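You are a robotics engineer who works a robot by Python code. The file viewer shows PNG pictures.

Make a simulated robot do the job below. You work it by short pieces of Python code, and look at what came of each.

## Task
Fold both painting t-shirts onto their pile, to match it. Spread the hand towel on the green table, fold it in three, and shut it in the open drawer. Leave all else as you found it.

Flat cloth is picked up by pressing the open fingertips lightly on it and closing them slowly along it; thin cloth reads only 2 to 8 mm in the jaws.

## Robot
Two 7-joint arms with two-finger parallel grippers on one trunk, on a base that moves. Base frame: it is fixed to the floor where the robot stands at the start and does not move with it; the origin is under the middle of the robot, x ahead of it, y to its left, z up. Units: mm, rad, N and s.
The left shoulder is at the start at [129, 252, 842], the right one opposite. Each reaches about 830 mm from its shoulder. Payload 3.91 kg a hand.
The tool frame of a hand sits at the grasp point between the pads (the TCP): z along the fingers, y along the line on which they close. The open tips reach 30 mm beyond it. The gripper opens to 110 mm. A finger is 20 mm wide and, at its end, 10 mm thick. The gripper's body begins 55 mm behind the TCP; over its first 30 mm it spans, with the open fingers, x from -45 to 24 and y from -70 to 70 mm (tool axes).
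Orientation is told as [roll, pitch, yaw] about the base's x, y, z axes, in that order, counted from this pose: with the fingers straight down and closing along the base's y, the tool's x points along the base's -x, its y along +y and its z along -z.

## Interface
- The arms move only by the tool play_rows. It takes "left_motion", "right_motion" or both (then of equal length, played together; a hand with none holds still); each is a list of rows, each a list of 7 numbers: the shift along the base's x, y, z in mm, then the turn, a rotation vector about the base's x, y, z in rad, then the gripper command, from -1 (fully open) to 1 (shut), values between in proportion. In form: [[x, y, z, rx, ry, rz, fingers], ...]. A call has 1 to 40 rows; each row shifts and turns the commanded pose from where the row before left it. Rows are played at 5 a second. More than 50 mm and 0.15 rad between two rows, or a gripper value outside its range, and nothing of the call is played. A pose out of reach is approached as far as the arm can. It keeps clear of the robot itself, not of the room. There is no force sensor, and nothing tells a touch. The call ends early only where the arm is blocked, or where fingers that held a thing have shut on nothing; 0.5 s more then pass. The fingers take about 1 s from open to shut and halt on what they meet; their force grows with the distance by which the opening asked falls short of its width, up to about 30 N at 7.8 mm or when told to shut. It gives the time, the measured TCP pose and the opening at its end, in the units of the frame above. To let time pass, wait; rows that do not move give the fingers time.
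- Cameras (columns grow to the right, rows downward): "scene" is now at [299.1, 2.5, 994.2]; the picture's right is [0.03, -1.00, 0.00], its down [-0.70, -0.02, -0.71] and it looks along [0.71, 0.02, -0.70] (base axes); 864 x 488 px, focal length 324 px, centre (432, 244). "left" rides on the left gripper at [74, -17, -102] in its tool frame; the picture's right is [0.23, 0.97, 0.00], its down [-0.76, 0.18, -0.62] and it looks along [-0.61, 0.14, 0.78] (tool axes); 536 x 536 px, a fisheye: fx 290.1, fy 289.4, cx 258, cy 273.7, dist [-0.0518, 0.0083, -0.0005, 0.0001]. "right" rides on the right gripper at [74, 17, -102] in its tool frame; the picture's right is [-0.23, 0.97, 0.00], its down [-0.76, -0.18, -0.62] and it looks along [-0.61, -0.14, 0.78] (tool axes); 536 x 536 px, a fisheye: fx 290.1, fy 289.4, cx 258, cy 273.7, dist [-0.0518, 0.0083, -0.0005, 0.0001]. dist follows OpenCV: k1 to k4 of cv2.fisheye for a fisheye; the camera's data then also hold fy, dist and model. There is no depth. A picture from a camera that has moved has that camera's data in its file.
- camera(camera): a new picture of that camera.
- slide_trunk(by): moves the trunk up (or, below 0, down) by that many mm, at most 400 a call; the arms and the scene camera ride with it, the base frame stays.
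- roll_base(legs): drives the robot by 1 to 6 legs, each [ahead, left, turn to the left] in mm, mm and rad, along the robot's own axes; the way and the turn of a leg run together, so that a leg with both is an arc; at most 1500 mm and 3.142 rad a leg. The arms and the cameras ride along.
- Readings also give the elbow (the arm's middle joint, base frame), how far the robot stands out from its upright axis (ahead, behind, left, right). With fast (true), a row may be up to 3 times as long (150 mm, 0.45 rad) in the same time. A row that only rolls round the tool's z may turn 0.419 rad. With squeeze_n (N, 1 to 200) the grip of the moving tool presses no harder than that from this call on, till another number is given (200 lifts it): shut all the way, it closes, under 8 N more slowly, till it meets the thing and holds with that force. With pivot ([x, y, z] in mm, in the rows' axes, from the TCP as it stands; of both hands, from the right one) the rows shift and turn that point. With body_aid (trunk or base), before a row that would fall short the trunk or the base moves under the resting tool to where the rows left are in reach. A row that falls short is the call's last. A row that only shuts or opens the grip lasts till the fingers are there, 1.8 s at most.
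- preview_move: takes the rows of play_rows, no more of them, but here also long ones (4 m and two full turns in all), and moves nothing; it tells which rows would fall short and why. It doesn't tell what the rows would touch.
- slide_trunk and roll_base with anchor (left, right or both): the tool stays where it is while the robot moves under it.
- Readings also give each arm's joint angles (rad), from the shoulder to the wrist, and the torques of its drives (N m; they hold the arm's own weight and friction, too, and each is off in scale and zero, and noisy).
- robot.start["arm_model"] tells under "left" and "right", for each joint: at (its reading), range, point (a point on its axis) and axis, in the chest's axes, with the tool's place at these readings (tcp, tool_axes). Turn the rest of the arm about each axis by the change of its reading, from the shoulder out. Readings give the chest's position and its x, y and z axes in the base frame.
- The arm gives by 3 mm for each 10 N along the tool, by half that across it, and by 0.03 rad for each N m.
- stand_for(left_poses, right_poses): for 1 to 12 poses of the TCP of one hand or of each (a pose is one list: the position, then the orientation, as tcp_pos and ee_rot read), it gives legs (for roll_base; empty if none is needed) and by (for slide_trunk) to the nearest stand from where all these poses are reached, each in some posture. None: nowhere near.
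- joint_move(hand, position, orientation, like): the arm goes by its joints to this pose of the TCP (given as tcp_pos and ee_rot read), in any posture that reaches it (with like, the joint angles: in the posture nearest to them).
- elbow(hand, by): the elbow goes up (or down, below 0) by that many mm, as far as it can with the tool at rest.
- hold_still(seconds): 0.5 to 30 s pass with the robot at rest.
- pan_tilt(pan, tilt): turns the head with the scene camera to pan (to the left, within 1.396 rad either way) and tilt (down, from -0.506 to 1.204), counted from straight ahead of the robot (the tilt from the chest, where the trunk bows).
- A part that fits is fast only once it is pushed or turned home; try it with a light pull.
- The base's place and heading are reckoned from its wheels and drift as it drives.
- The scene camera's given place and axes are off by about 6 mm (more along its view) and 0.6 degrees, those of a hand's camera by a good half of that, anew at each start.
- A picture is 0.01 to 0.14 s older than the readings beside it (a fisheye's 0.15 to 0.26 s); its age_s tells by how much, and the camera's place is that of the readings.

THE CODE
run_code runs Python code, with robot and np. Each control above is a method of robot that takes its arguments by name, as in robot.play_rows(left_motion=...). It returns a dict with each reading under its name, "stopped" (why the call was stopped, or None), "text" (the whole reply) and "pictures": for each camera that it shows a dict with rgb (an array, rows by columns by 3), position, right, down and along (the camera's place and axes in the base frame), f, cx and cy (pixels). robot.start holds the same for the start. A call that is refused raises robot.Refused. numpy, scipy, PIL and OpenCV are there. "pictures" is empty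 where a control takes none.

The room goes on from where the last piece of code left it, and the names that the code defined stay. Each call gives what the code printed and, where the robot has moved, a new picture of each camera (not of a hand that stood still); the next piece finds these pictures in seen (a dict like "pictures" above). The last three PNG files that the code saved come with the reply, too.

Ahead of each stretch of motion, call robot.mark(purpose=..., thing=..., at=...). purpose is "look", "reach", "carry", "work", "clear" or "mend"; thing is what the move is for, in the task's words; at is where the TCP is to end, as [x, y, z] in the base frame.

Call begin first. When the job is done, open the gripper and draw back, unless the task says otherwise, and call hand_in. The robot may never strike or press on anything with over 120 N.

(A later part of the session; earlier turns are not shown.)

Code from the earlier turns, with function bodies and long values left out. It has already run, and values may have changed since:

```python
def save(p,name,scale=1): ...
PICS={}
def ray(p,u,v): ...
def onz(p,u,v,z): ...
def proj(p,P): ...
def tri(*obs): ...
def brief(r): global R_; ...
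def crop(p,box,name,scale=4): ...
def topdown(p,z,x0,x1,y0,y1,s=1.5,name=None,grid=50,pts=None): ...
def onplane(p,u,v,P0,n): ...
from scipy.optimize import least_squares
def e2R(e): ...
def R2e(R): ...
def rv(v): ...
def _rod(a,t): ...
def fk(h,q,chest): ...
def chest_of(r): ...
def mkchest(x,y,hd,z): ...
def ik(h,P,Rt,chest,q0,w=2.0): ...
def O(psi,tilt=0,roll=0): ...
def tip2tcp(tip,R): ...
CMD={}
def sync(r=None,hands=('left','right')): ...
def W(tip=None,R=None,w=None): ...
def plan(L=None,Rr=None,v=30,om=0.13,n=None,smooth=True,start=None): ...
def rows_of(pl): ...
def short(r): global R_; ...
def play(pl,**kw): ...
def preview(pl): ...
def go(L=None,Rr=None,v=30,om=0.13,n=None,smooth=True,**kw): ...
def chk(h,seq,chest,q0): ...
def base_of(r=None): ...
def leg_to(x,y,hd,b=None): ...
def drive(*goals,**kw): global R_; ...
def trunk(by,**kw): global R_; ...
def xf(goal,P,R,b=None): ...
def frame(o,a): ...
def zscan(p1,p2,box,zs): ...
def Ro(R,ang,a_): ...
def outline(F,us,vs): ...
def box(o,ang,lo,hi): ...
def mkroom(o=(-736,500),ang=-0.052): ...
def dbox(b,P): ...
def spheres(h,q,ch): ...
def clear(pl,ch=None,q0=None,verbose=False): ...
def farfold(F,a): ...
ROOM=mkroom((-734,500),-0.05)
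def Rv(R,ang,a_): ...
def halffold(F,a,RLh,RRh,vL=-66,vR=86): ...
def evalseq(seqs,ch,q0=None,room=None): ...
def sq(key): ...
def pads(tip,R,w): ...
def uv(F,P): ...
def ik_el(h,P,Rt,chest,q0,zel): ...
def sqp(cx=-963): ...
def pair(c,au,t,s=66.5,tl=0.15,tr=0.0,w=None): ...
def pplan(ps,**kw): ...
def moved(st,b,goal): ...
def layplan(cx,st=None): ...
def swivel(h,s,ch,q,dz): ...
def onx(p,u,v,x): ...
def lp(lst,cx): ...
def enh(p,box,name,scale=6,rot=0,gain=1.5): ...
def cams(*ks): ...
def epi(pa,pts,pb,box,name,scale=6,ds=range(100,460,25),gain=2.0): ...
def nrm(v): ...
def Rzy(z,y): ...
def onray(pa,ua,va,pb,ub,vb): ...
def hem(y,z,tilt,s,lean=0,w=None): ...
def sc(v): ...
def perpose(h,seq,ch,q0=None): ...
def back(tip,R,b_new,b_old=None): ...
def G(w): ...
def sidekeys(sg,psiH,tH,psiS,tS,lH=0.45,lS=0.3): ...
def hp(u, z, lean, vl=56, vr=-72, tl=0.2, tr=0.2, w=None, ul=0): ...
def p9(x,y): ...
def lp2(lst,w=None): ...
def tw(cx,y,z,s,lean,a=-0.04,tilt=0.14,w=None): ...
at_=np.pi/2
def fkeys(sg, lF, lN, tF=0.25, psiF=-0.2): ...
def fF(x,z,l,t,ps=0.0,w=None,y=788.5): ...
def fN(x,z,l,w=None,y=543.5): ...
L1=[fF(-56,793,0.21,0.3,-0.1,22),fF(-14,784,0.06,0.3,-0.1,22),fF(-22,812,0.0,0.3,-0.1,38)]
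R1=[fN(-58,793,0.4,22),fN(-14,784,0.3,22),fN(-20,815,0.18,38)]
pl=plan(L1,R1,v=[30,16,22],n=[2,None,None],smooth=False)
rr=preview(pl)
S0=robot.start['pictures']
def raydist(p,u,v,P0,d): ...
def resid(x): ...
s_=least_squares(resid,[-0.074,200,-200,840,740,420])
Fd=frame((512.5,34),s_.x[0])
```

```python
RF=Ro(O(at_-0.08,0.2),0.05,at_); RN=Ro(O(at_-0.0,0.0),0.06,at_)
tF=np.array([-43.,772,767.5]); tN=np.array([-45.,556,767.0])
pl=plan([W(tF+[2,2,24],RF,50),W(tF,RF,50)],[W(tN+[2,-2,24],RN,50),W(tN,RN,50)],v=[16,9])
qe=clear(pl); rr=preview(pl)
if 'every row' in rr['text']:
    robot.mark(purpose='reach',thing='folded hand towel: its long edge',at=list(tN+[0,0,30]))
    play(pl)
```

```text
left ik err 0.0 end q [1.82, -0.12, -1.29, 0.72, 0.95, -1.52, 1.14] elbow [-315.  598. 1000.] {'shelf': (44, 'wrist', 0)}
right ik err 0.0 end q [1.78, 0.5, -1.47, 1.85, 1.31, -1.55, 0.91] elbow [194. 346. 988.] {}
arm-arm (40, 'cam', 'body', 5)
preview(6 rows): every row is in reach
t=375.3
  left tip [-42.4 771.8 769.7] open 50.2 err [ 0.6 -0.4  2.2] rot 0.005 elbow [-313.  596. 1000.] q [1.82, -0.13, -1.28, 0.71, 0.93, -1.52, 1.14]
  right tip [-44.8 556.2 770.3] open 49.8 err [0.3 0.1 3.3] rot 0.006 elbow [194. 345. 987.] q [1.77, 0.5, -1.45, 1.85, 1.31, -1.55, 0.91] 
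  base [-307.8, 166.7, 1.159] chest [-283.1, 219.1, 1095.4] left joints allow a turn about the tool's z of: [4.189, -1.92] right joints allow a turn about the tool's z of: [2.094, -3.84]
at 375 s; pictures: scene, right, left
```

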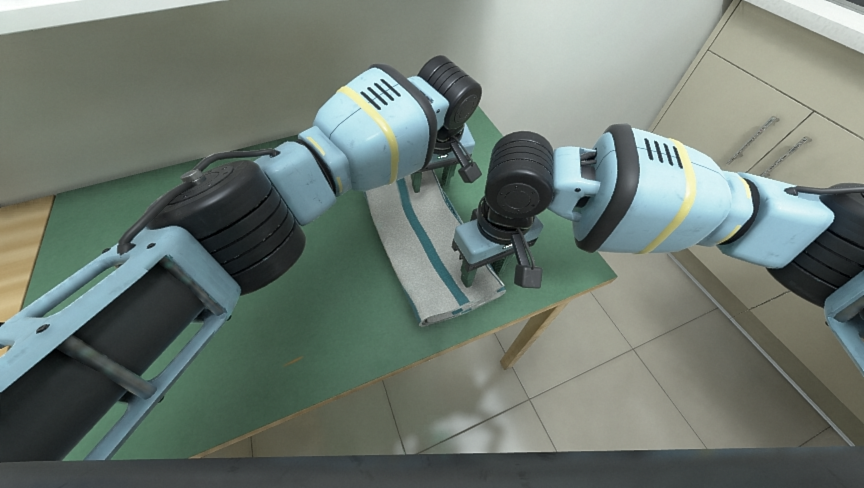

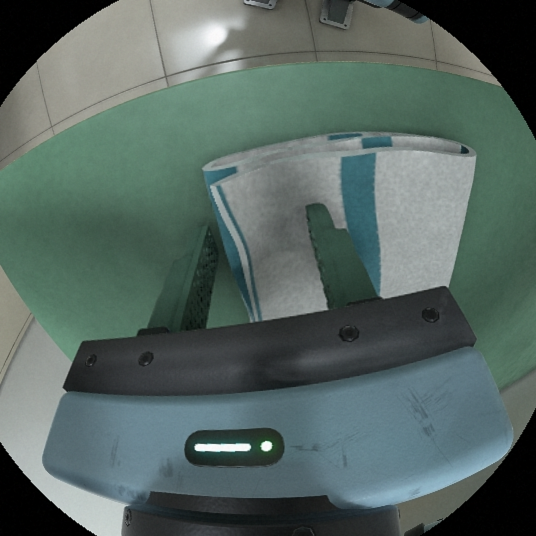

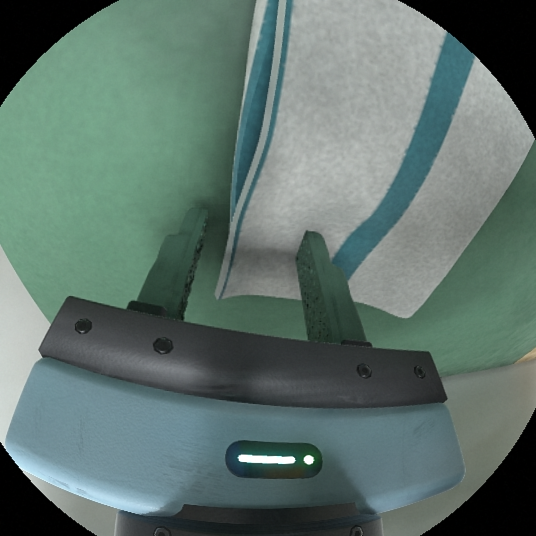

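```python
cF=RF[:,1]*[1,1,0]; cF=cF/np.linalg.norm(cF); cN=RN[:,1]*[1,1,0]; cN=cN/np.linalg.norm(cN); print(cF,cN)
robot.mark(purpose='reach',thing='folded hand towel: pinch its long edge',at=list(tN+cN*17+[0,0,30]))
r=go([W(tF+cF*13+[0,0,-0.5],RF,18),W(tF+cF*17,RF,0),W()],[W(tN+cN*13,RN,18),W(tN+cN*17+[0,0,0.5],RN,0),W()],n=[5,1,1],smooth=False)
```

```text
[-1.   0.1  0. ] [-1.  0.  0.]
t=377.2
  left tip [-57.1 771.4 771.7] open 7.9 err [ 2.7 -1.8  4.2] rot 0.009 elbow [-336.  609.  992.] q [1.8, -0.05, -1.26, 0.84, 0.94, -1.56, 1.17]
  right tip [-60.8 557.  771.3] open 8.9 err [1.1 0.8 3.9] rot 0.009 elbow [185. 356. 989.] q [1.79, 0.46, -1.47, 1.85, 1.31, -1.55, 0.96] 
  base [-307.8, 166.8, 1.159] chest [-282.9, 218.9, 1094.8] left joints allow a turn about the tool's z of: [4.189, -1.92] right joints allow a turn about the tool's z of: [2.269, -4.014]
at 377 s; pictures: scene, right, left
```

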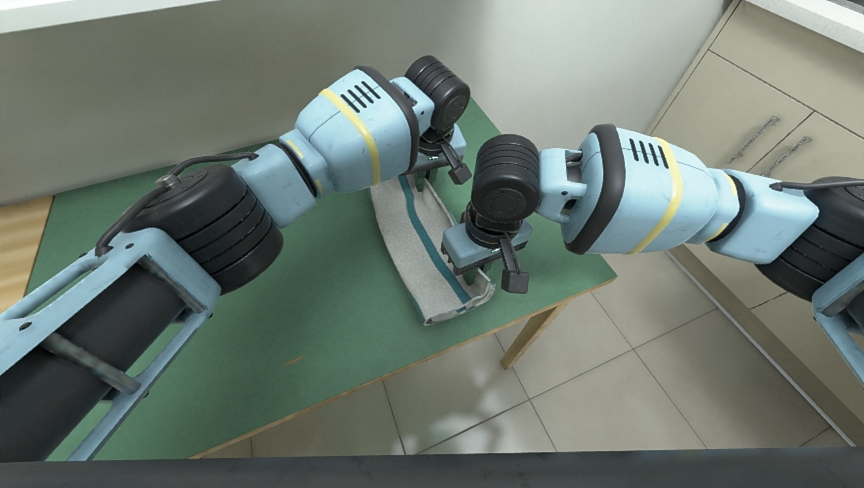

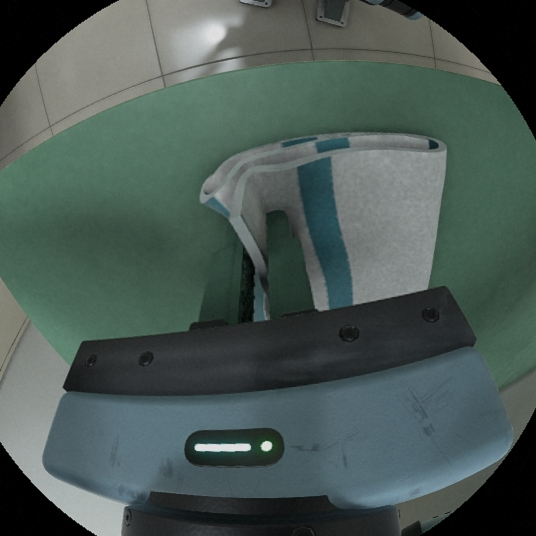

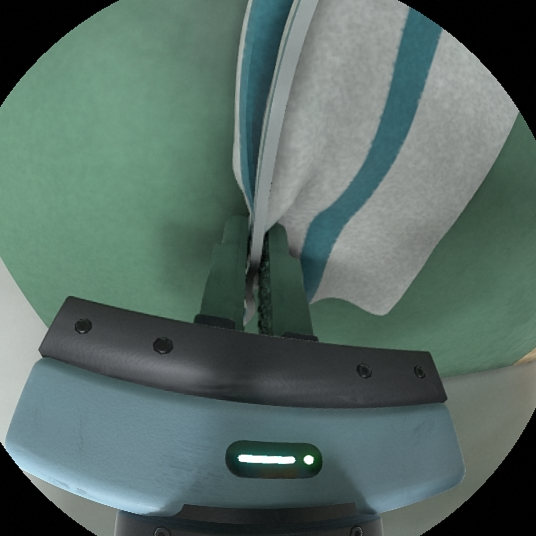

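```python
def tp(c,psi,lean,tl,tr,s=107.5,w=None):
    # held edge runs along psi from the right hand to the left; lean>0: bodies toward psi-90deg (away from me)
    U=np.array([np.cos(psi),np.sin(psi),0]); c=np.array(c,float)
    return W(c+s*U,Ro(O(psi-0.04,tl),lean,psi),w),W(c-s*U,Ro(O(psi,tr),lean,psi),w)
hd=base_of()[2]; fw=np.array([np.cos(hd),np.sin(hd),0]); b0=np.r_[base_of()[:2],0]
cc=b0+450*fw+[0,0,1015]; print(cc)
ps=[tp((-82,655,815),at_+0.02,0.0,0.24,0.0),tp((-112,625,885),at_+0.22,-0.12,0.22,0.02),tp((-124,595,960),at_+0.7,-0.3,0.12,0.06),tp(cc,hd+np.pi/2,-0.5,0.05,0.1)]
pl=pplan(ps,v=[20,26,30,30],om=0.12); qe=clear(pl); rr=preview(pl)
```

```text
[-127.7  579.2 1015. ]
left ik err 31.9 end q [2.07, 0.53, -1.09, 2.22, 1.3, -1.99, 2.98] elbow [-518.  670. 1087.] {'shelf': (29, 'wrist', 4)}
right ik err 0.0 end q [2.22, 0.62, -1.24, 2.28, 1.39, -1.75, 0.0] elbow [ 226.  323. 1125.] {}
arm-arm (35, 'cam', 'body', 2)
preview(17 rows): left hand would fall short: row 17 (row 17: joint 6, 7 at its end (1 is at the shoulder); short by 14.0 mm and 0.087 rad; another posture of the arm reaches the last pose; with body_aid the robot looks for a place from which the rows are in reach)
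at 377 s; pictures: scene
```

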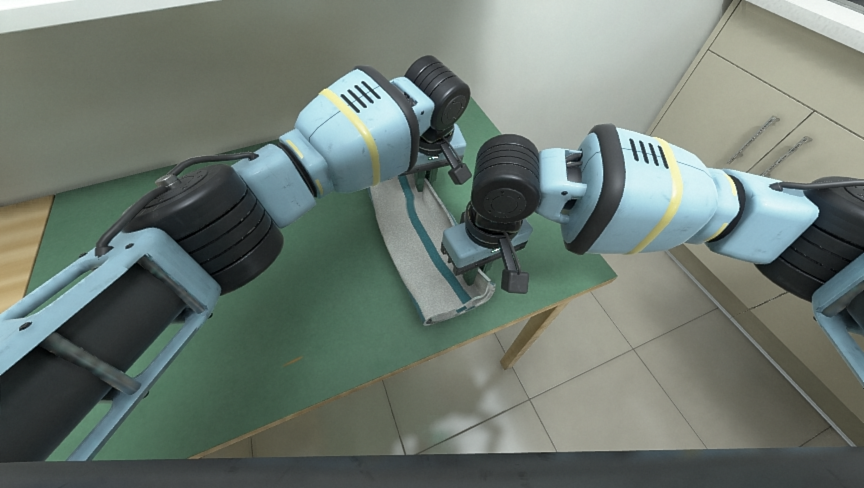

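```python
ad=-0.06; Fd=frame((512.5,34),ad)
def dseq(lst): 
    ps=[tp(Fd(u,0,z),ad+np.pi/2,l,0.05,0.1) for u,z,l in lst]
    return {'left':[(p_[0]['tip'],p_[0]['R']) for p_ in ps],'right':[(p_[1]['tip'],p_[1]['R']) for p_ in ps]}
sq=dseq([(130,1005,-0.45),(260,960,-0.55),(270,880,-0.55),(215,825,-0.45),(170,790,-0.4),(120,785,-0.25)])
q0={'left':[1.7,0.4,-1.0,1.8,1.0,-1.8,2.2],'right':[1.8,0.5,-1.3,1.9,1.2,-1.6,0.0]}
for B in [(170,50,-0.06),(170,-20,0.2),(170,-80,0.35),(200,-80,0.35),(130,0,0.1)]:
    for cz in (1095,1170):
        e=evalseq(sq,mkchest(*B,cz),q0=q0,room={}); print(B,cz,e[:4],'Lq7',[round(float(q[6]),2) for q in e[4]['left']],'Lq6',[round(float(q[5]),2) for q in e[4]['left']],'Rq2',[round(float(q[1]),2) for q in e[4]['right']])
```

```text
(170, 50, -0.06) 1095 (np.float64(10.5), np.float64(0.02), 381, 71) Lq7 [2.98, 2.74, 2.76, 2.85, 2.93, 2.98] Lq6 [-1.99, -1.71, -1.59, -1.61, -1.63, -1.7] Rq2 [0.59, 0.55, 0.55, 0.59, 0.62, 0.64]
(170, 50, -0.06) 1170 (np.float64(0.0), np.float64(0.02), 370, 71) Lq7 [2.93, 2.67, 2.68, 2.75, 2.82, 2.84] Lq6 [-1.99, -1.65, -1.5, -1.52, -1.53, -1.62] Rq2 [0.63, 0.55, 0.53, 0.56, 0.59, 0.61]
(170, -20, 0.2) 1095 (np.float64(0.0), np.float64(0.02), 390, 71) Lq7 [2.7, 2.45, 2.46, 2.54, 2.61, 2.65] Lq6 [-1.99, -1.66, -1.52, -1.57, -1.6, -1.71] Rq2 [0.68, 0.74, 0.75, 0.77, 0.76, 0.76]
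(170, -20, 0.2) 1170 (np.float64(0.0), np.float64(0.08), 383, 71) Lq7 [2.6, 2.38, 2.38, 2.43, 2.49, 2.51] Lq6 [-1.93, -1.57, -1.41, -1.45, -1.48, -1.6] Rq2 [0.72, 0.74, 0.72, 0.73, 0.72, 0.73]
(170, -80, 0.35) 1095 (np.float64(0.0), np.float64(0.03), 405, 71) Lq7 [2.45, 2.23, 2.23, 2.3, 2.36, 2.4] Lq6 [-1.98, -1.62, -1.48, -1.55, -1.58, -1.71] Rq2 [0.67, 0.78, 0.8, 0.79, 0.77, 0.76]
(170, -80, 0.35) 1170 (np.float64(0.0), np.float64(0.16), 380, 71) Lq7 [2.42, 2.21, 2.19, 2.25, 2.31, 2.33] Lq6 [-1.82, -1.47, -1.31, -1.36, -1.39, -1.53] Rq2 [0.7, 0.78, 0.77, 0.75, 0.73, 0.73]
(200, -80, 0.35) 1095 (np.float64(0.0), np.float64(0.02), 403, 71) Lq7 [2.55, 2.32, 2.32, 2.39, 2.45, 2.48] Lq6 [-1.99, -1.65, -1.51, -1.56, -1.59, -1.71] Rq2 [0.63, 0.79, 0.81, 0.79, 0.76, 0.74]
(200, -80, 0.35) 1170 (np.float64(0.0), np.float64(0.11), 382, 71) Lq7 [2.48, 2.27, 2.26, 2.31, 2.37, 2.38] Lq6 [-1.87, -1.52, -1.37, -1.41, -1.43, -1.56] Rq2 [0.67, 0.78, 0.78, 0.76, 0.73, 0.72]
(130, 0, 0.1) 1095 (np.float64(0.0), np.float64(0.02), 383, 71) Lq7 [2.68, 2.43, 2.44, 2.53, 2.6, 2.64] Lq6 [-1.99, -1.64, -1.51, -1.56, -1.59, -1.7] Rq2 [0.63, 0.61, 0.61, 0.65, 0.67, 0.67]
(130, 0, 0.1) 1170 (np.float64(0.0), np.float64(0.09), 376, 71) Lq7 [2.59, 2.37, 2.37, 2.43, 2.49, 2.51] Lq6 [-1.92, -1.54, -1.38, -1.43, -1.46, -1.59] Rq2 [0.66, 0.6, 0.58, 0.6, 0.62, 0.64]
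at 377 s; pictures: none, as the robot has not moved
```

```python
BD=(125,-10,0.15)
cc,_=back(Fd(95,0,1010),np.eye(3),BD); psc=ad+np.pi/2+hd-BD[2]; print(cc,psc)
ps=[tp((-82,655,815),at_+0.02,0.0,0.24,0.0),tp((-108,625,885),at_+0.2,-0.14,0.22,0.02),tp((-100,603,958),at_+0.58,-0.35,0.13,0.06),tp(cc,psc,-0.56,0.06,0.1)]
pl=pplan(ps,v=[20,26,30,30],om=0.12); qe=clear(pl); rr=preview(pl)
if 'every row' in rr['text']:
    robot.mark(purpose='carry',thing='folded hand towel to the open drawer',at=list(Fd(165,-107,818)))
    play(pl)
    T9=PICS['T9']=cams()
```

```text
[ -83.3  595.4 1010. ] 2.519796326794897
left ik err 0.0 end q [1.95, 0.4, -1.03, 2.1, 1.06, -1.99, 2.75] elbow [-476.  667. 1050.] {'shelf': (30, 'wrist', 4)}
right ik err 0.0 end q [2.25, 0.67, -1.3, 2.31, 1.32, -1.8, 0.18] elbow [ 233.  311. 1131.] {}
arm-arm (35, 'cam', 'body', 2)
preview(15 rows): every row is in reach
t=380.7
  left tip [-171.2  657.8 1010. ] open 6.9 err [-0.6 -0.2 -0. ] rot 0.003 elbow [-496.  671. 1093.] q [2.1, 0.47, -1.2, 2.11, 1.17, -1.84, 2.83]
  right tip [   4.   533.  1009.6] open 8.6 err [-0.2  0.3 -0.4] rot 0.005 elbow [ 233.  298. 1169.] q [2.4, 0.69, -1.48, 2.32, 1.36, -1.67, 0.21] 
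  base [-307.8, 166.7, 1.159] chest [-283.3, 219.6, 1096.1] left joints allow a turn about the tool's z of: [5.934, -0.175] right joints allow a turn about the tool's z of: [2.793, -3.142]
at 381 s; pictures: scene, right, left
```

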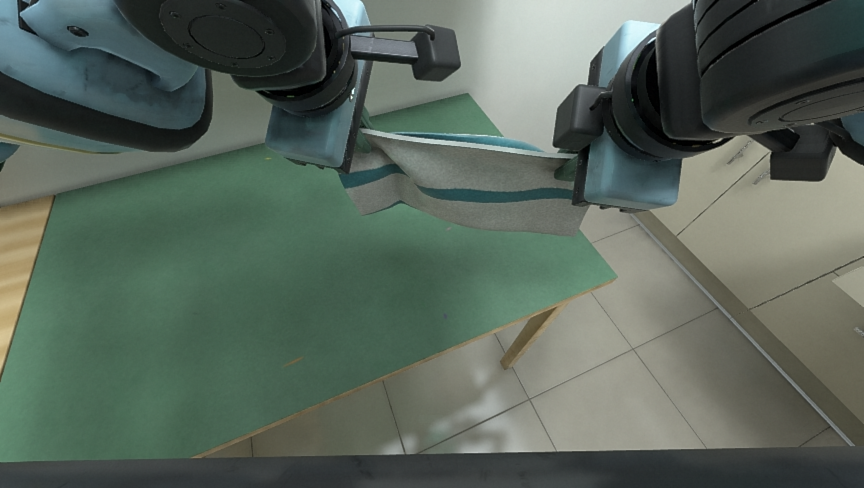

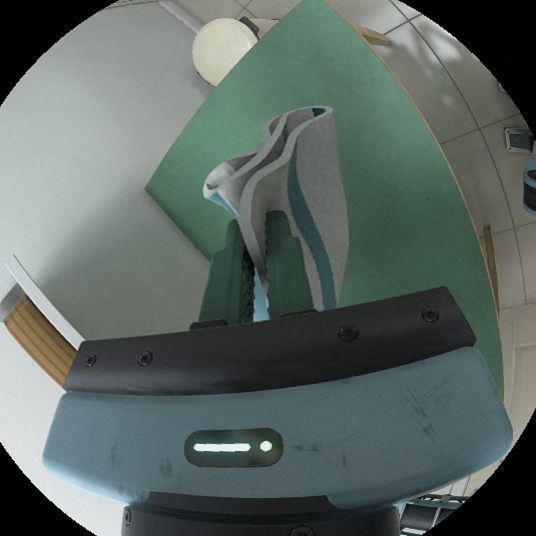

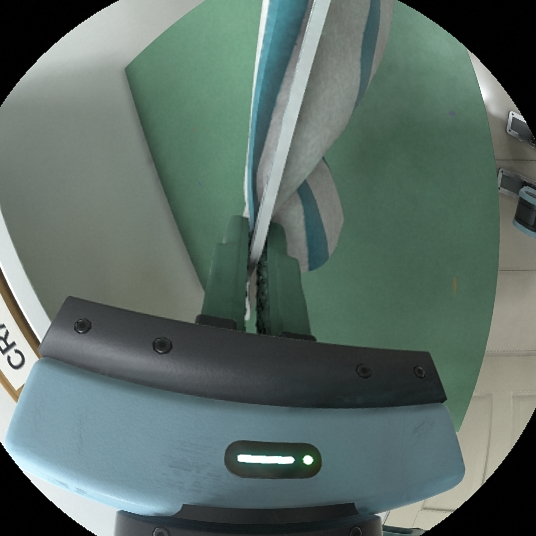

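```python
lo=tri((T9['right'],331,109),(T9['scene'],578,235)); lo2=tri((T9['left'],311,270),(T9['scene'],361,214)); print(lo,lo2)
qe={h:np.array(R_[h+'_joint angles']) for h in ('left','right')}
for f_ in (0.15,0.3,0.5):
    bb=base_of()*(1-f_)+np.array(BD)*f_; s2=moved(CMD,base_of(),bb)
    clear({h:[(s2[h]['p'],s2[h]['R'],0)] for h in s2},mkchest(*bb,1096),qe)
print(leg_to(*BD,b=base_of()))
```

```text
(array([ 29.5, 494.6, 921.2]), [1.5138167384623982, 1.5138167384623664]) (array([-209.6,  641.2,  947.4]), [27.597247356453032, 27.59724735645301])
left ik err 0.0 end q [2.05, 0.46, -1.22, 2.09, 1.17, -1.82, 2.83] elbow [-356.  665. 1099.] {'shelf': (49, 'elbow', 0)}
right ik err 0.0 end q [2.36, 0.7, -1.5, 2.32, 1.37, -1.65, 0.21] elbow [ 310.  184. 1174.] {}
arm-arm (70, 'cam', 'body', 0)
left ik err 0.0 end q [2.05, 0.46, -1.22, 2.09, 1.17, -1.82, 2.83] elbow [-210.  650. 1099.] {'shelf': (58, 'elbow', 0)}
right ik err 0.0 end q [2.36, 0.7, -1.5, 2.32, 1.37, -1.65, 0.21] elbow [ 376.   74. 1174.] {}
arm-arm (70, 'cam', 'body', 0)
left ik err 0.0 end q [2.05, 0.46, -1.22, 2.09, 1.17, -1.82, 2.83] elbow [ -16.  610. 1099.] {}
right ik err 0.0 end q [2.36, 0.7, -1.5, 2.32, 1.37, -1.65, 0.21] elbow [ 443.  -72. 1174.] {}
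arm-arm (70, 'cam', 'body', 0)
[246.10217484798193, -421.3034920500854, -1.0090000000000001]
at 381 s; pictures: none, as the robot has not moved
```

```python
robot.mark(purpose='carry',thing='folded hand towel to the open drawer',at=list(Fd(165,-107,818)))
drive(BD)
D1=PICS['D1']=cams()
```

```text
t=385.5
  left tip [ 620.6  139.2 1009.7] open 6.6 err [0. 0. 0.] rot 0.000 elbow [ 454.  419. 1093.] q [2.1, 0.47, -1.19, 2.1, 1.17, -1.84, 2.83]
  right tip [ 611.   -75.5 1009.5] open 8.2 err [0. 0. 0.] rot 0.000 elbow [ 539. -396. 1169.] q [2.4, 0.69, -1.48, 2.32, 1.36, -1.67, 0.21] 
  base [139.7, -10.8, 0.164] chest [191.7, -5.9, 1095.7] cut short: leg 1
at 386 s; pictures: scene, right, left
```

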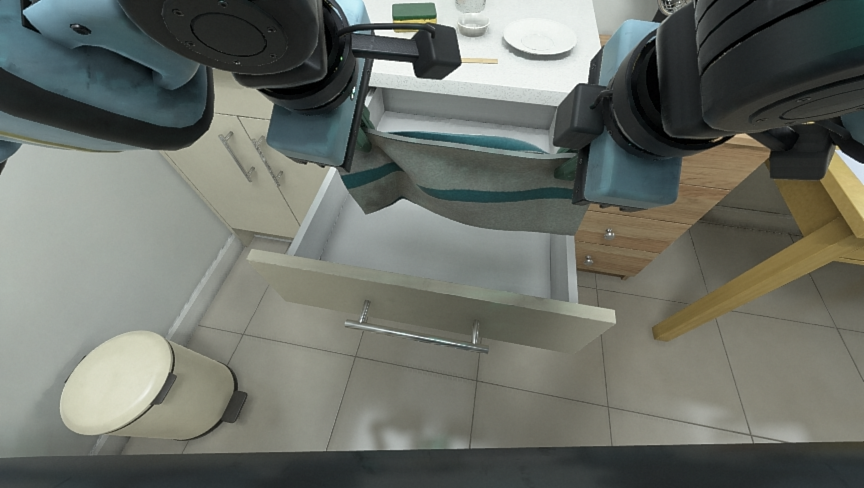

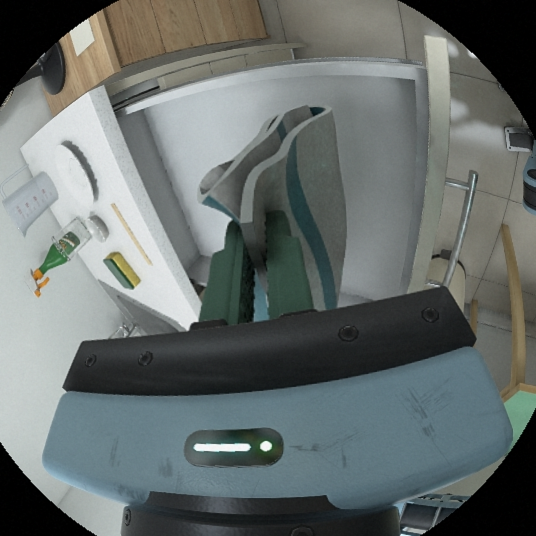

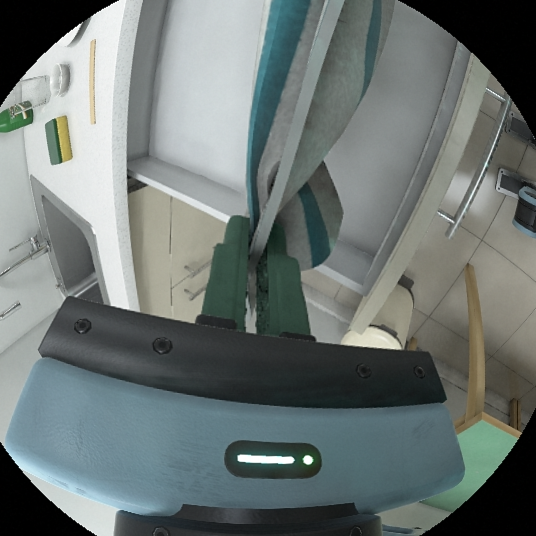

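```python
print(R_['text']); print(R_['stopped']); print([k for k in R_])
enh(D1['scene'],(230,70,630,370),'a.png',3,gain=1.0)
enh(D1['right'],(80,20,500,340),'b.png',2,gain=1.1)
enh(D1['left'],(100,0,536,350),'c.png',2,gain=1.1)
```

```text
time: 385.5
left_tcp_pos: [604.6, 138.2, 1035.1]
left_ee_rot: [-0.56, -0.068, 1.525]
left_opening: 6.6
left_joint angles: [2.096, 0.468, -1.194, 2.103, 1.168, -1.841, 2.833]
left_joint torques: [15.73, 0.15, 7.08, 0.8, -0.6, -0.13, -0.22]
left_elbow: [454.3, 418.9, 1092.9]
right_tcp_pos: [595.0, -77.7, 1034.8]
right_ee_rot: [-0.564, -0.084, 1.578]
right_opening: 8.2
right_joint angles: [2.405, 0.689, -1.475, 2.318, 1.365, -1.669, 0.215]
right_joint torques: [13.9, 0.21, 8.26, -1.48, -0.9, 0.11, 0.01]
right_elbow: [539.1, -396.0, 1169.0]
trunk travel left (down, up): [-350.0, 165.0]
robot x, y, heading: [139.7, -10.8, 0.164]
stands out: [510.0, 310.0, 450.0, 510.0]
chest position: [191.7, -5.9, 1095.7]
chest axes: [[0.8481, 0.1374, -0.5117], [-0.1599, 0.9871, 0.0001], [0.5051, 0.0817, 0.8592]]
head pan, tilt: [0.0, 0.979]
cut short: leg 1
None
['stopped', 'text', 'time', 'left_tcp_pos', 'left_ee_rot', 'left_opening', 'left_joint angles', 'left_joint torques', 'left_elbow', 'right_tcp_pos', 'right_ee_rot', 'right_opening', 'right_joint angles', 'right_joint torques', 'right_elbow', 'trunk travel left (down, up)', 'robot x, y, heading', 'stands out', 'chest position', 'chest axes', 'head pan, tilt', 'cut short', 'pictures']
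at 386 s; pictures: a.png, b.png, c.png
```

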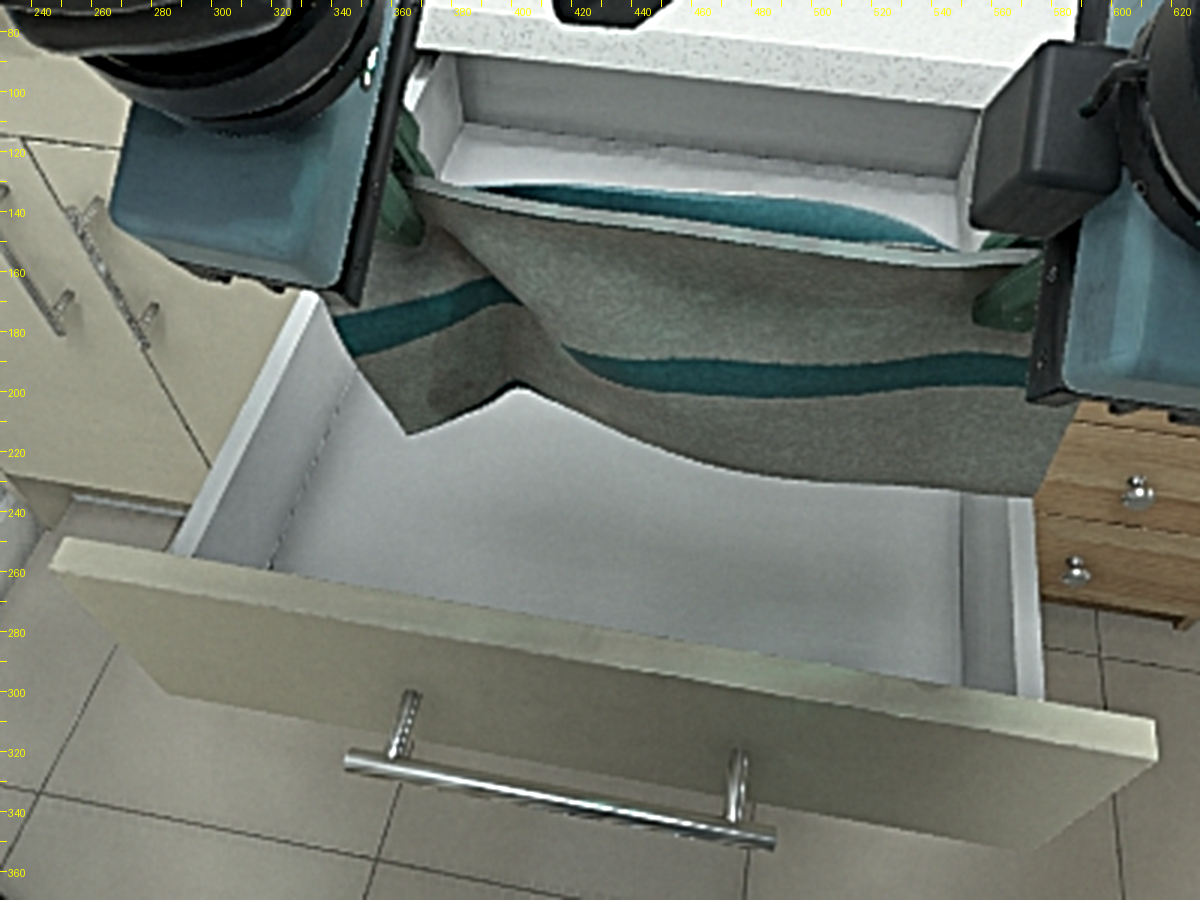

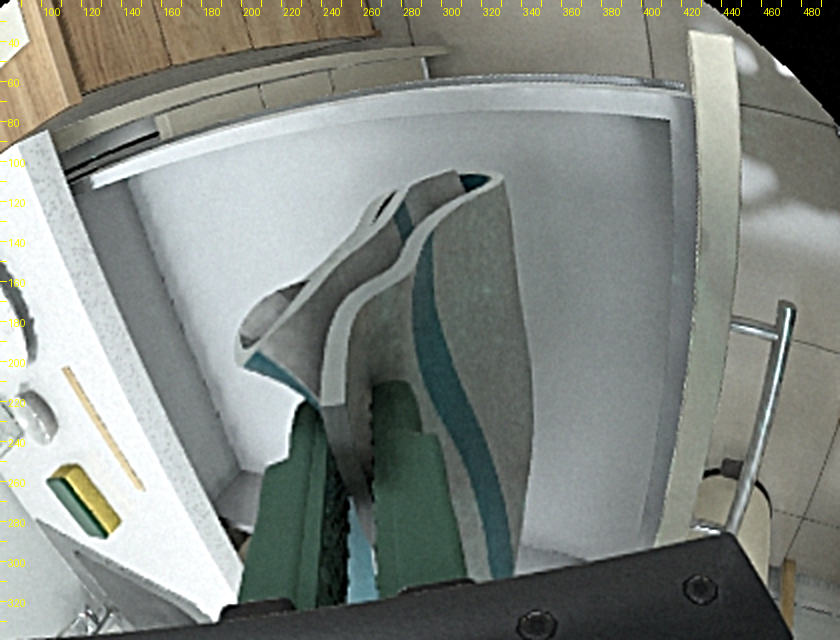

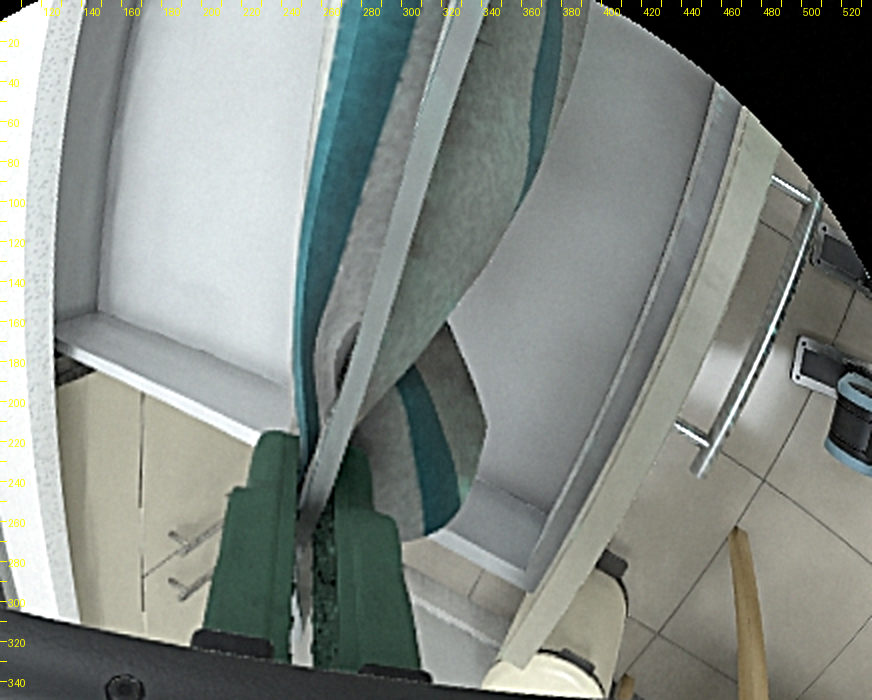

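```python
S,L_,Rr_=D1['scene'],D1['left'],D1['right']
for nm,obs in [('floor BL',[(S,384,110),(L_,149,157),(Rr_,200,255)]),('floor BL sl',[(S,384,110),(L_,149,157)]),('floor BR',[(S,548,129),(Rr_,144,109)]),('panel R outer',[(S,615.5,323),(Rr_,446,38)]),('panel R inner',[(S,614.5,310),(Rr_,425,35.5)]),('handle R',[(S,488,350),(Rr_,473,171)]),('handle L',[(S,345,324),(L_,450,237)]),('post L',[(S,367,301),(L_,439,212)]),('post R',[(S,476,321),(Rr_,446,181)]),('post R2',[(S,476,321),(L_,487,90)]),('wall top BL',[(S,375,89),(L_,128,165)]),('stick end',[(S,498,61),(Rr_,113,204)]),('stick end2',[(S,498,61),(L_,94,41)])]:
    print(nm,tri(*obs))
for z in (750,760,770): print(z,'floor FR',onz(Rr_,414,79,z),'FL',onz(L_,374,257,z),'right edge',onz(S,550,290,z),'left edge',onz(S,320,257,z))
print('panel L',onz(S,246.7,260,865),onz(S,251,249,865))
for z in (890,900,910): print(z,'counter top edge',onz(S,372,73,z),onz(S,560,92,z),onz(Rr_,88,94,z),onz(L_,116,150,z))
```

```text
floor BL (array([1053.7,  258.5,  747.4]), [3.656743075035633, 3.990348332449009, 6.44512627962183])
floor BL sl (array([1023.8,  248.6,  765.4]), [1.6530724545404283, 1.6530724545404984])
floor BR (array([1006.1, -143.6,  764.9]), [3.358572125441081, 3.358572125441099])
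panel R outer (array([ 506.9, -169.9,  874.2]), [1.535112810442112, 1.5351128104420868])
panel R inner (array([ 522.8, -170.4,  875.6]), [1.6696079240190371, 1.669607924019121])
handle R (array([475.8, -33.3, 803. ]), [3.6538002204631455, 3.6538002204631526])
handle L (array([483.2, 171.2, 783.8]), [2.1252732608930587, 2.12527326089312])
post L (array([513.6, 143.2, 807.2]), [2.560763302249635, 2.5607633022495433])
post R (array([509.4, -15.5, 807.7]), [1.1067517018168354, 1.106751701816809])
post R2 (array([508.9, -12.6, 803.7]), [3.907941286292467, 3.9079412862924623])
wall top BL (array([1177. ,  316.5,  720.8]), [1.1558301958311075, 1.1558301958310977])
stick end (array([1034.2,   -6.5,  896.5]), [0.6387670788699429, 0.638767078870098])
stick end2 (array([1065.4,   -7.5,  880.6]), [0.17381246375546977, 0.17381246375571685])
750 floor FR [ 544.1 -118.5  750. ] FL [561.2 268.5 750. ] right edge [ 604.  -137.1  750. ] left edge [604.3 261.4 750. ]
760 floor FR [ 543.6 -119.6  760. ] FL [561.2 263.  760. ] right edge [ 598.5 -134.   760. ] left edge [598.9 256.4 760. ]
770 floor FR [ 543.1 -120.8  770. ] FL [561.2 257.4 770. ] right edge [ 593.1 -130.8  770. ] left edge [593.5 251.4 770. ]
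panel L [521.8 299.5 865. ] [539.2 302.1 865. ]
890 counter top edge [958.7 240.2 890. ] [ 950.5 -127.9  890. ] [ 945.8 -215.4  890. ] [953.4 189.7 890. ]
900 counter top edge [940.9 233.8 900. ] [ 932.9 -123.7  900. ] [ 926.5 -212.7  900. ] [936.7 184.2 900. ]
910 counter top edge [923.1 227.4 910. ] [ 915.4 -119.5  910. ] [ 907.1 -210.1  910. ] [920.1 178.6 910. ]
at 386 s; pictures: none, as the robot has not moved
```

```python
ad=-0.025; Fd=frame((513,62),ad)
ROOM0=dict(ROOM)
Rd=rv([0,0,ad]); od=np.array([513.,62,0])
def dp(u,z,l,tl=0.17,tr=0.03,w=None,v=0,s=108.5): return tp(Fd(u,v,z),ad+np.pi/2,l,tl,tr,s=s,w=w)
```

```text
at 386 s; pictures: none, as the robot has not moved
```

```python
def bx(lo,hi): return (od,Rd,np.array(lo,float),np.array(hi,float))
ROOM.update(panel=bx([0,-236,710],[32,238,870]),wl=bx([20,194,740],[510,210,845]),wr=bx([20,-212,740],[510,-196,845]),counter=bx([420,-260,860],[1100,1000,900]),dfloor=bx([20,-196,740],[510,194,762]))
lstA=[(230,985,-0.55),(318,905,-0.55)]
lstB=[(316,868,-0.54),(268,826,-0.46),(222,793,-0.4)]
ps=[dp(230,985,-0.55,0.12,0.06,v=-10,s=108),dp(318,905,-0.55)]+[dp(*x) for x in lstB]+[dp(175,785,-0.25,w=26),dp(170,900,-0.25,w=40)]
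pl=pplan(ps,v=26); clear(pl); rr=preview(pl)
if 'every row' in rr['text']:
    robot.mark(purpose='carry',thing='folded hand towel into the open drawer',at=list(Fd(210,-108,821)))
    play(pplan(ps[:2],v=26))
    D2=PICS['D2']=cams()
```

```text
left ik err 0.0 end q [1.99, 0.37, -1.35, 1.66, 1.16, -1.79, 2.58] elbow [ 469.  388. 1054.] {'panel': (36, 'body', 21), 'wl': (66, 'body', 18)}
right ik err 0.0 end q [2.18, 0.57, -1.58, 1.88, 1.39, -1.53, -0.08] elbow [ 565. -358. 1108.] {'panel': (36, 'body', 21), 'wr': (40, 'cam', 19)}
arm-arm (49, 'cam', 'body', 25)
preview(26 rows): every row is in reach
t=388.5
  left tip [833.4 162.3 905.5] open 6.6 err [-0.3 -0.2  0.5] rot 0.004 elbow [ 490.  333. 1056.] q [2.0, 0.19, -1.38, 1.2, 0.89, -1.44, 2.38]
  right tip [827.7 -54.6 905.5] open 8.6 err [-0.4 -0.4  0.5] rot 0.006 elbow [ 572. -334. 1103.] q [2.17, 0.5, -1.64, 1.53, 1.11, -1.32, -0.28] 
  base [139.7, -10.9, 0.164] chest [191.5, -5.9, 1095.4] left joints allow a turn about the tool's z of: [5.585, -1.222] right joints allow a turn about the tool's z of: [4.363, -2.793]
at 389 s; pictures: scene, right, left
```

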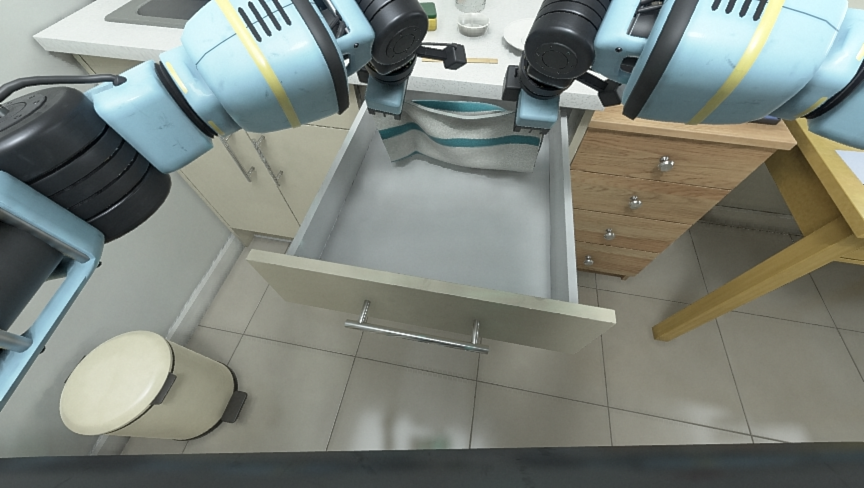

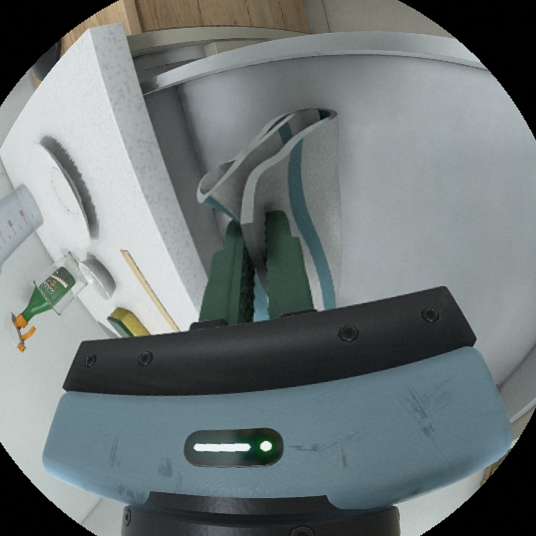

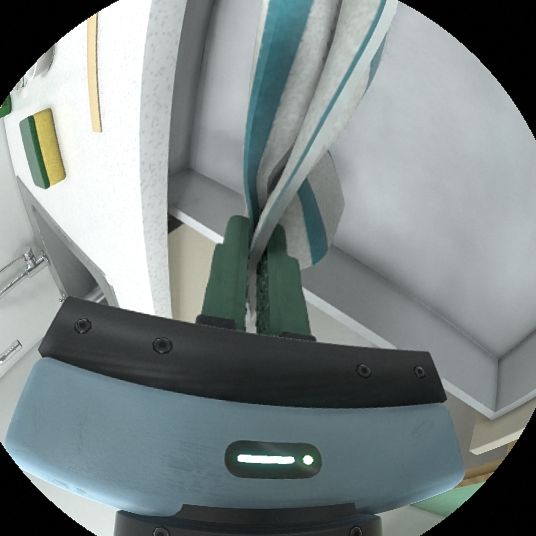

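```python
print('FL',tri((D1['left'],374,257),(D2['left'],500,359)))
print('BL',tri((D1['left'],149,157),(D2['left'],190,169)))
print('wall top FL',tri((D1['left'],364,294),(D2['left'],496,417)))
print('BR',tri((D1['right'],144,109),(D2['right'],178,86)))
print('counter corner',tri((D1['right'],88,94),(D2['right'],92,27)))
print('low R',tri((D2['right'],335,113),(D2['scene'],534,172)),'low L',tri((D2['left'],333,248),(D2['scene'],390,160)))
enh(D2['scene'],(350,80,580,200),'a.png',5,gain=1.1)
```

```text
FL (array([561. , 256.7, 769. ]), [1.1155932979265206, 1.1155932979266256])
BL (array([1013.8,  244.6,  772.3]), [2.2212137461882984, 2.221213746187953])
wall top FL (array([552. , 265.2, 843.2]), [2.1376570146590534, 2.13765701465906])
BR (array([ 971.5, -145.9,  786.4]), [1.2766097526239937, 1.2766097526240743])
counter corner (array([ 908.1, -209.5,  906.4]), [2.9141049910602397, 2.9141049910598595])
low R (array([808. , -96.2, 815.8]), [0.5816830925896, 0.581683092589429]) low L (array([797.3, 184.5, 830.7]), [17.717784711623043, 17.717784711623118])
at 389 s; pictures: a.png
```

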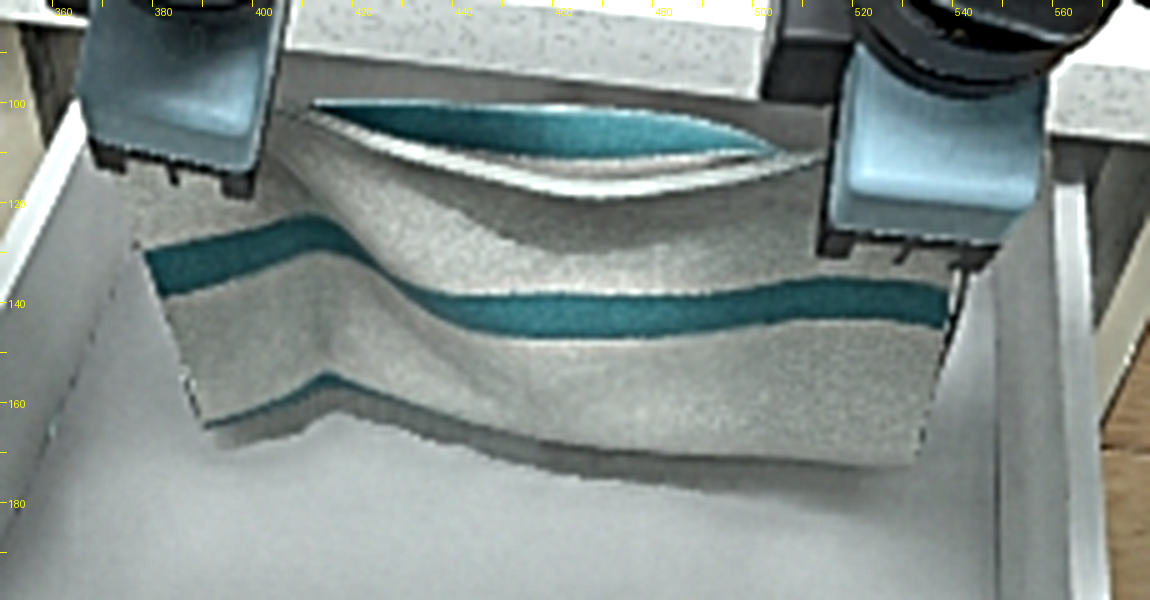

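```python
ROOM['dfloor']=bx([20,-196,740],[510,194,771]); ROOM['counter']=bx([398,-270,860],[1100,1000,906])
ps=[dp(318,872,-0.55,0.14,0.05,s=110),dp(272,852,-0.5,0.14,0.05,s=110.5),dp(226,826,-0.45,0.14,0.05,s=110.5),dp(190,802,-0.4,0.14,0.05,s=110.5)]
pl=pplan(ps,v=[16,18,18,16]); clear(pl); rr=preview(pl)
if 'every row' in rr['text']:
    play(pl)
    D3=PICS['D3']=cams()
    topdown(D3['scene'],780,500,1000,-200,320,1.8,'a.png',grid=25)
```

```text
left ik err 0.0 end q [1.81, 0.41, -1.44, 1.69, 0.88, -1.54, 2.62] elbow [452. 399. 997.] {'panel': (38, 'body', 11), 'wl': (65, 'body', 11)}
right ik err 0.0 end q [2.02, 0.58, -1.72, 1.91, 1.03, -1.36, 0.02] elbow [ 563. -362. 1056.] {'panel': (39, 'body', 11), 'wr': (48, 'cam', 11)}
arm-arm (52, 'cam', 'body', 0)
preview(12 rows): every row is in reach
t=392.2
  left tip [705.6 167.2 801.7] open 6.6 err [-0.2 -0.5 -0.4] rot 0.005 elbow [453. 399. 999.] q [1.82, 0.41, -1.45, 1.69, 0.89, -1.54, 2.63]
  right tip [699.3 -52.9 802. ] open 8.6 err [-1.1  0.2 -0.1] rot 0.008 elbow [ 563. -363. 1058.] q [2.04, 0.59, -1.73, 1.92, 1.03, -1.35, 0.03] 
  base [139.8, -10.9, 0.164] chest [191.9, -6.0, 1094.5] left joints allow a turn about the tool's z of: [5.934, -1.396] right joints allow a turn about the tool's z of: [4.189, -3.316]
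at 392 s; pictures: scene, right, left, a.png
```

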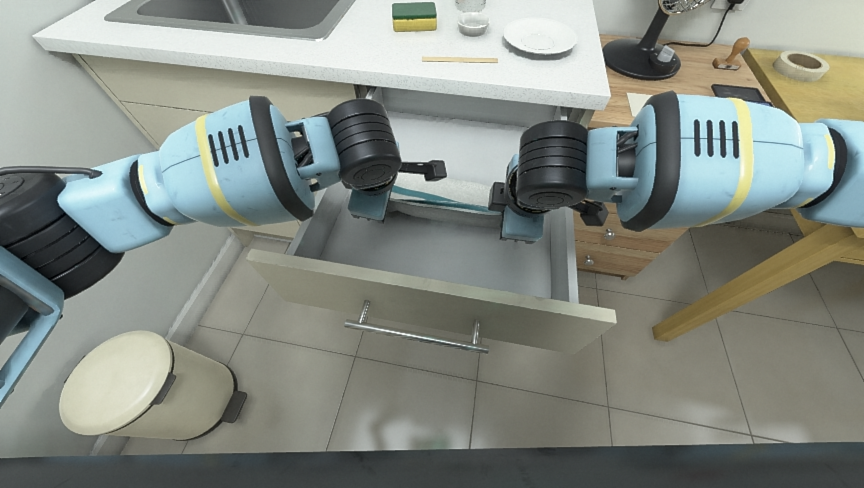

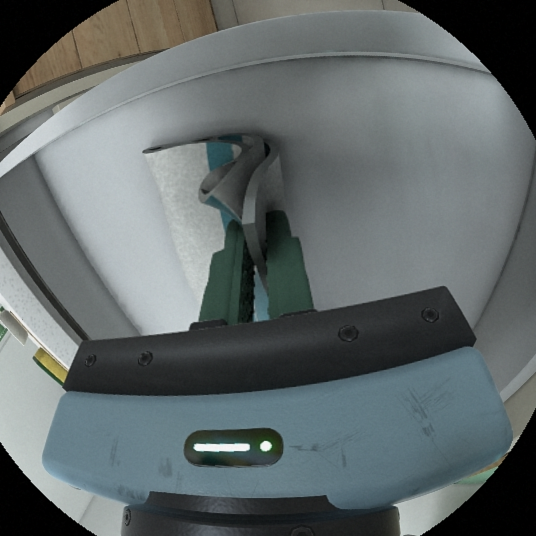

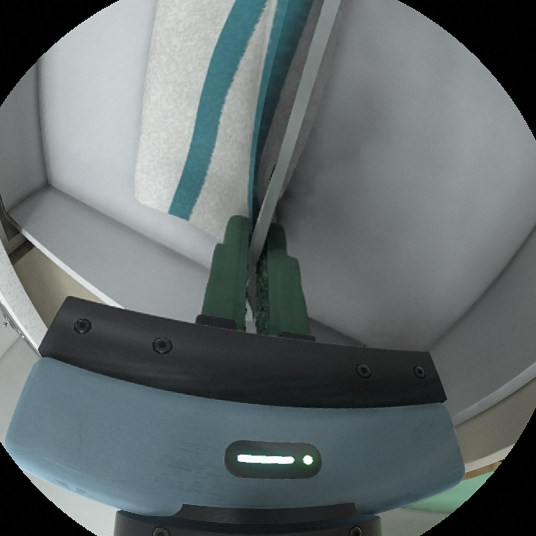

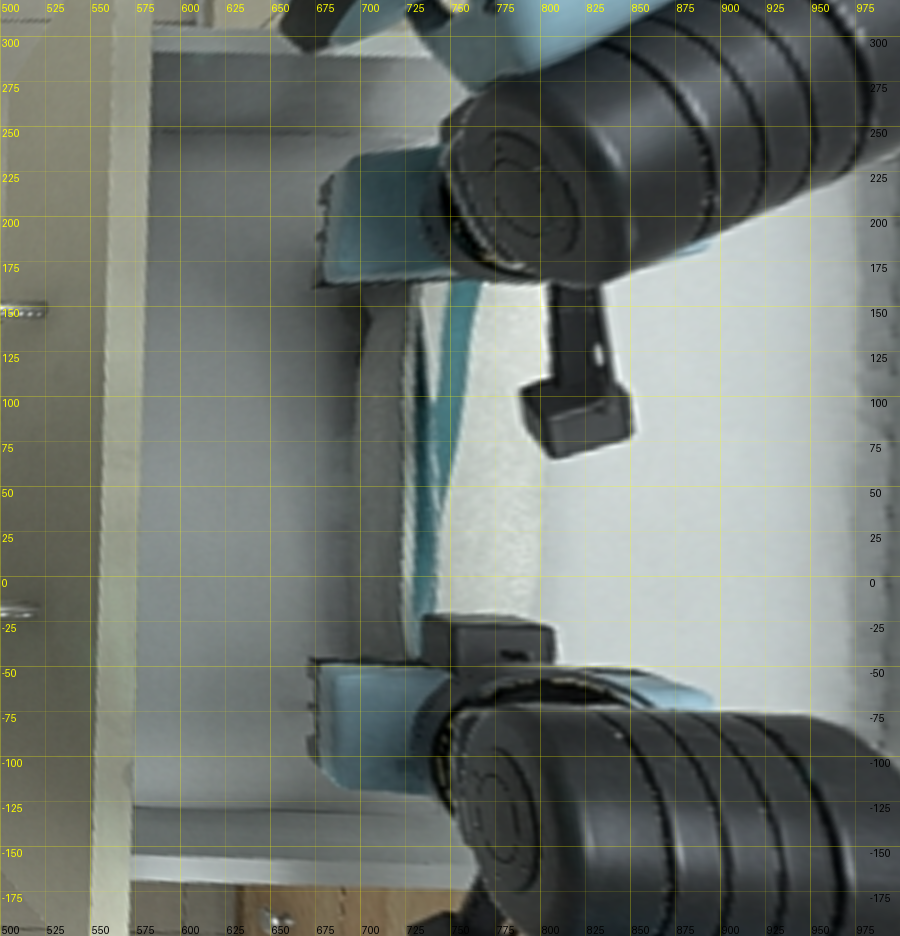

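```python
k=dict(tl=0.14,tr=0.05,s=110.5)
ps=[dp(180,799,-0.4,**k),dp(178,798,-0.4,w=26,**k),dp(128,789,-0.12,w=26,**k),dp(128,850,-0.12,w=34,**k),dp(112,915,-0.3,w=34,**k)]
pl=pplan(ps,v=[12,30,14,22,26],n=[None,2,None,None,None],smooth=False); clear(pl); rr=preview(pl)
if 'every row' in rr['text']:
    robot.mark(purpose='clear',thing='hand towel: let go in the drawer',at=list(Fd(103,-110,944)))
    play(pl)
    D4=PICS['D4']=cams()
    topdown(D4['left'],782,550,950,-200,320,1.6,'a.png',grid=25)
    topdown(D4['right'],782,550,950,-200,320,1.6,'b.png',grid=25)
```

```text
left ik err 0.0 end q [1.98, 0.48, -1.3, 1.95, 1.19, -1.84, 2.74] elbow [ 452.  420. 1051.] {'panel': (10, 'body', 6), 'wl': (63, 'body', 2)}
right ik err 0.0 end q [2.23, 0.61, -1.57, 2.12, 1.39, -1.57, 0.12] elbow [ 560. -369. 1118.] {'panel': (11, 'body', 6), 'wr': (44, 'cam', 2)}
arm-arm (59, 'cam', 'body', 12)
preview(13 rows): every row is in reach
t=395.2
  left tip [627.3 169.8 915.1] open 34.0 err [-0.5  0.2  0.1] rot 0.004 elbow [ 451.  421. 1051.] q [1.97, 0.48, -1.3, 1.96, 1.19, -1.84, 2.73]
  right tip [622.1 -51.9 915.7] open 34.3 err [-0.1 -0.8  0.7] rot 0.004 elbow [ 560. -370. 1117.] q [2.21, 0.61, -1.56, 2.13, 1.38, -1.58, 0.12] 
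  base [139.7, -10.9, 0.164] chest [191.5, -6.1, 1096.4] left joints allow a turn about the tool's z of: [5.76, -0.349] right joints allow a turn about the tool's z of: [2.967, -3.142]
at 395 s; pictures: scene, right, left, a.png, b.png
```

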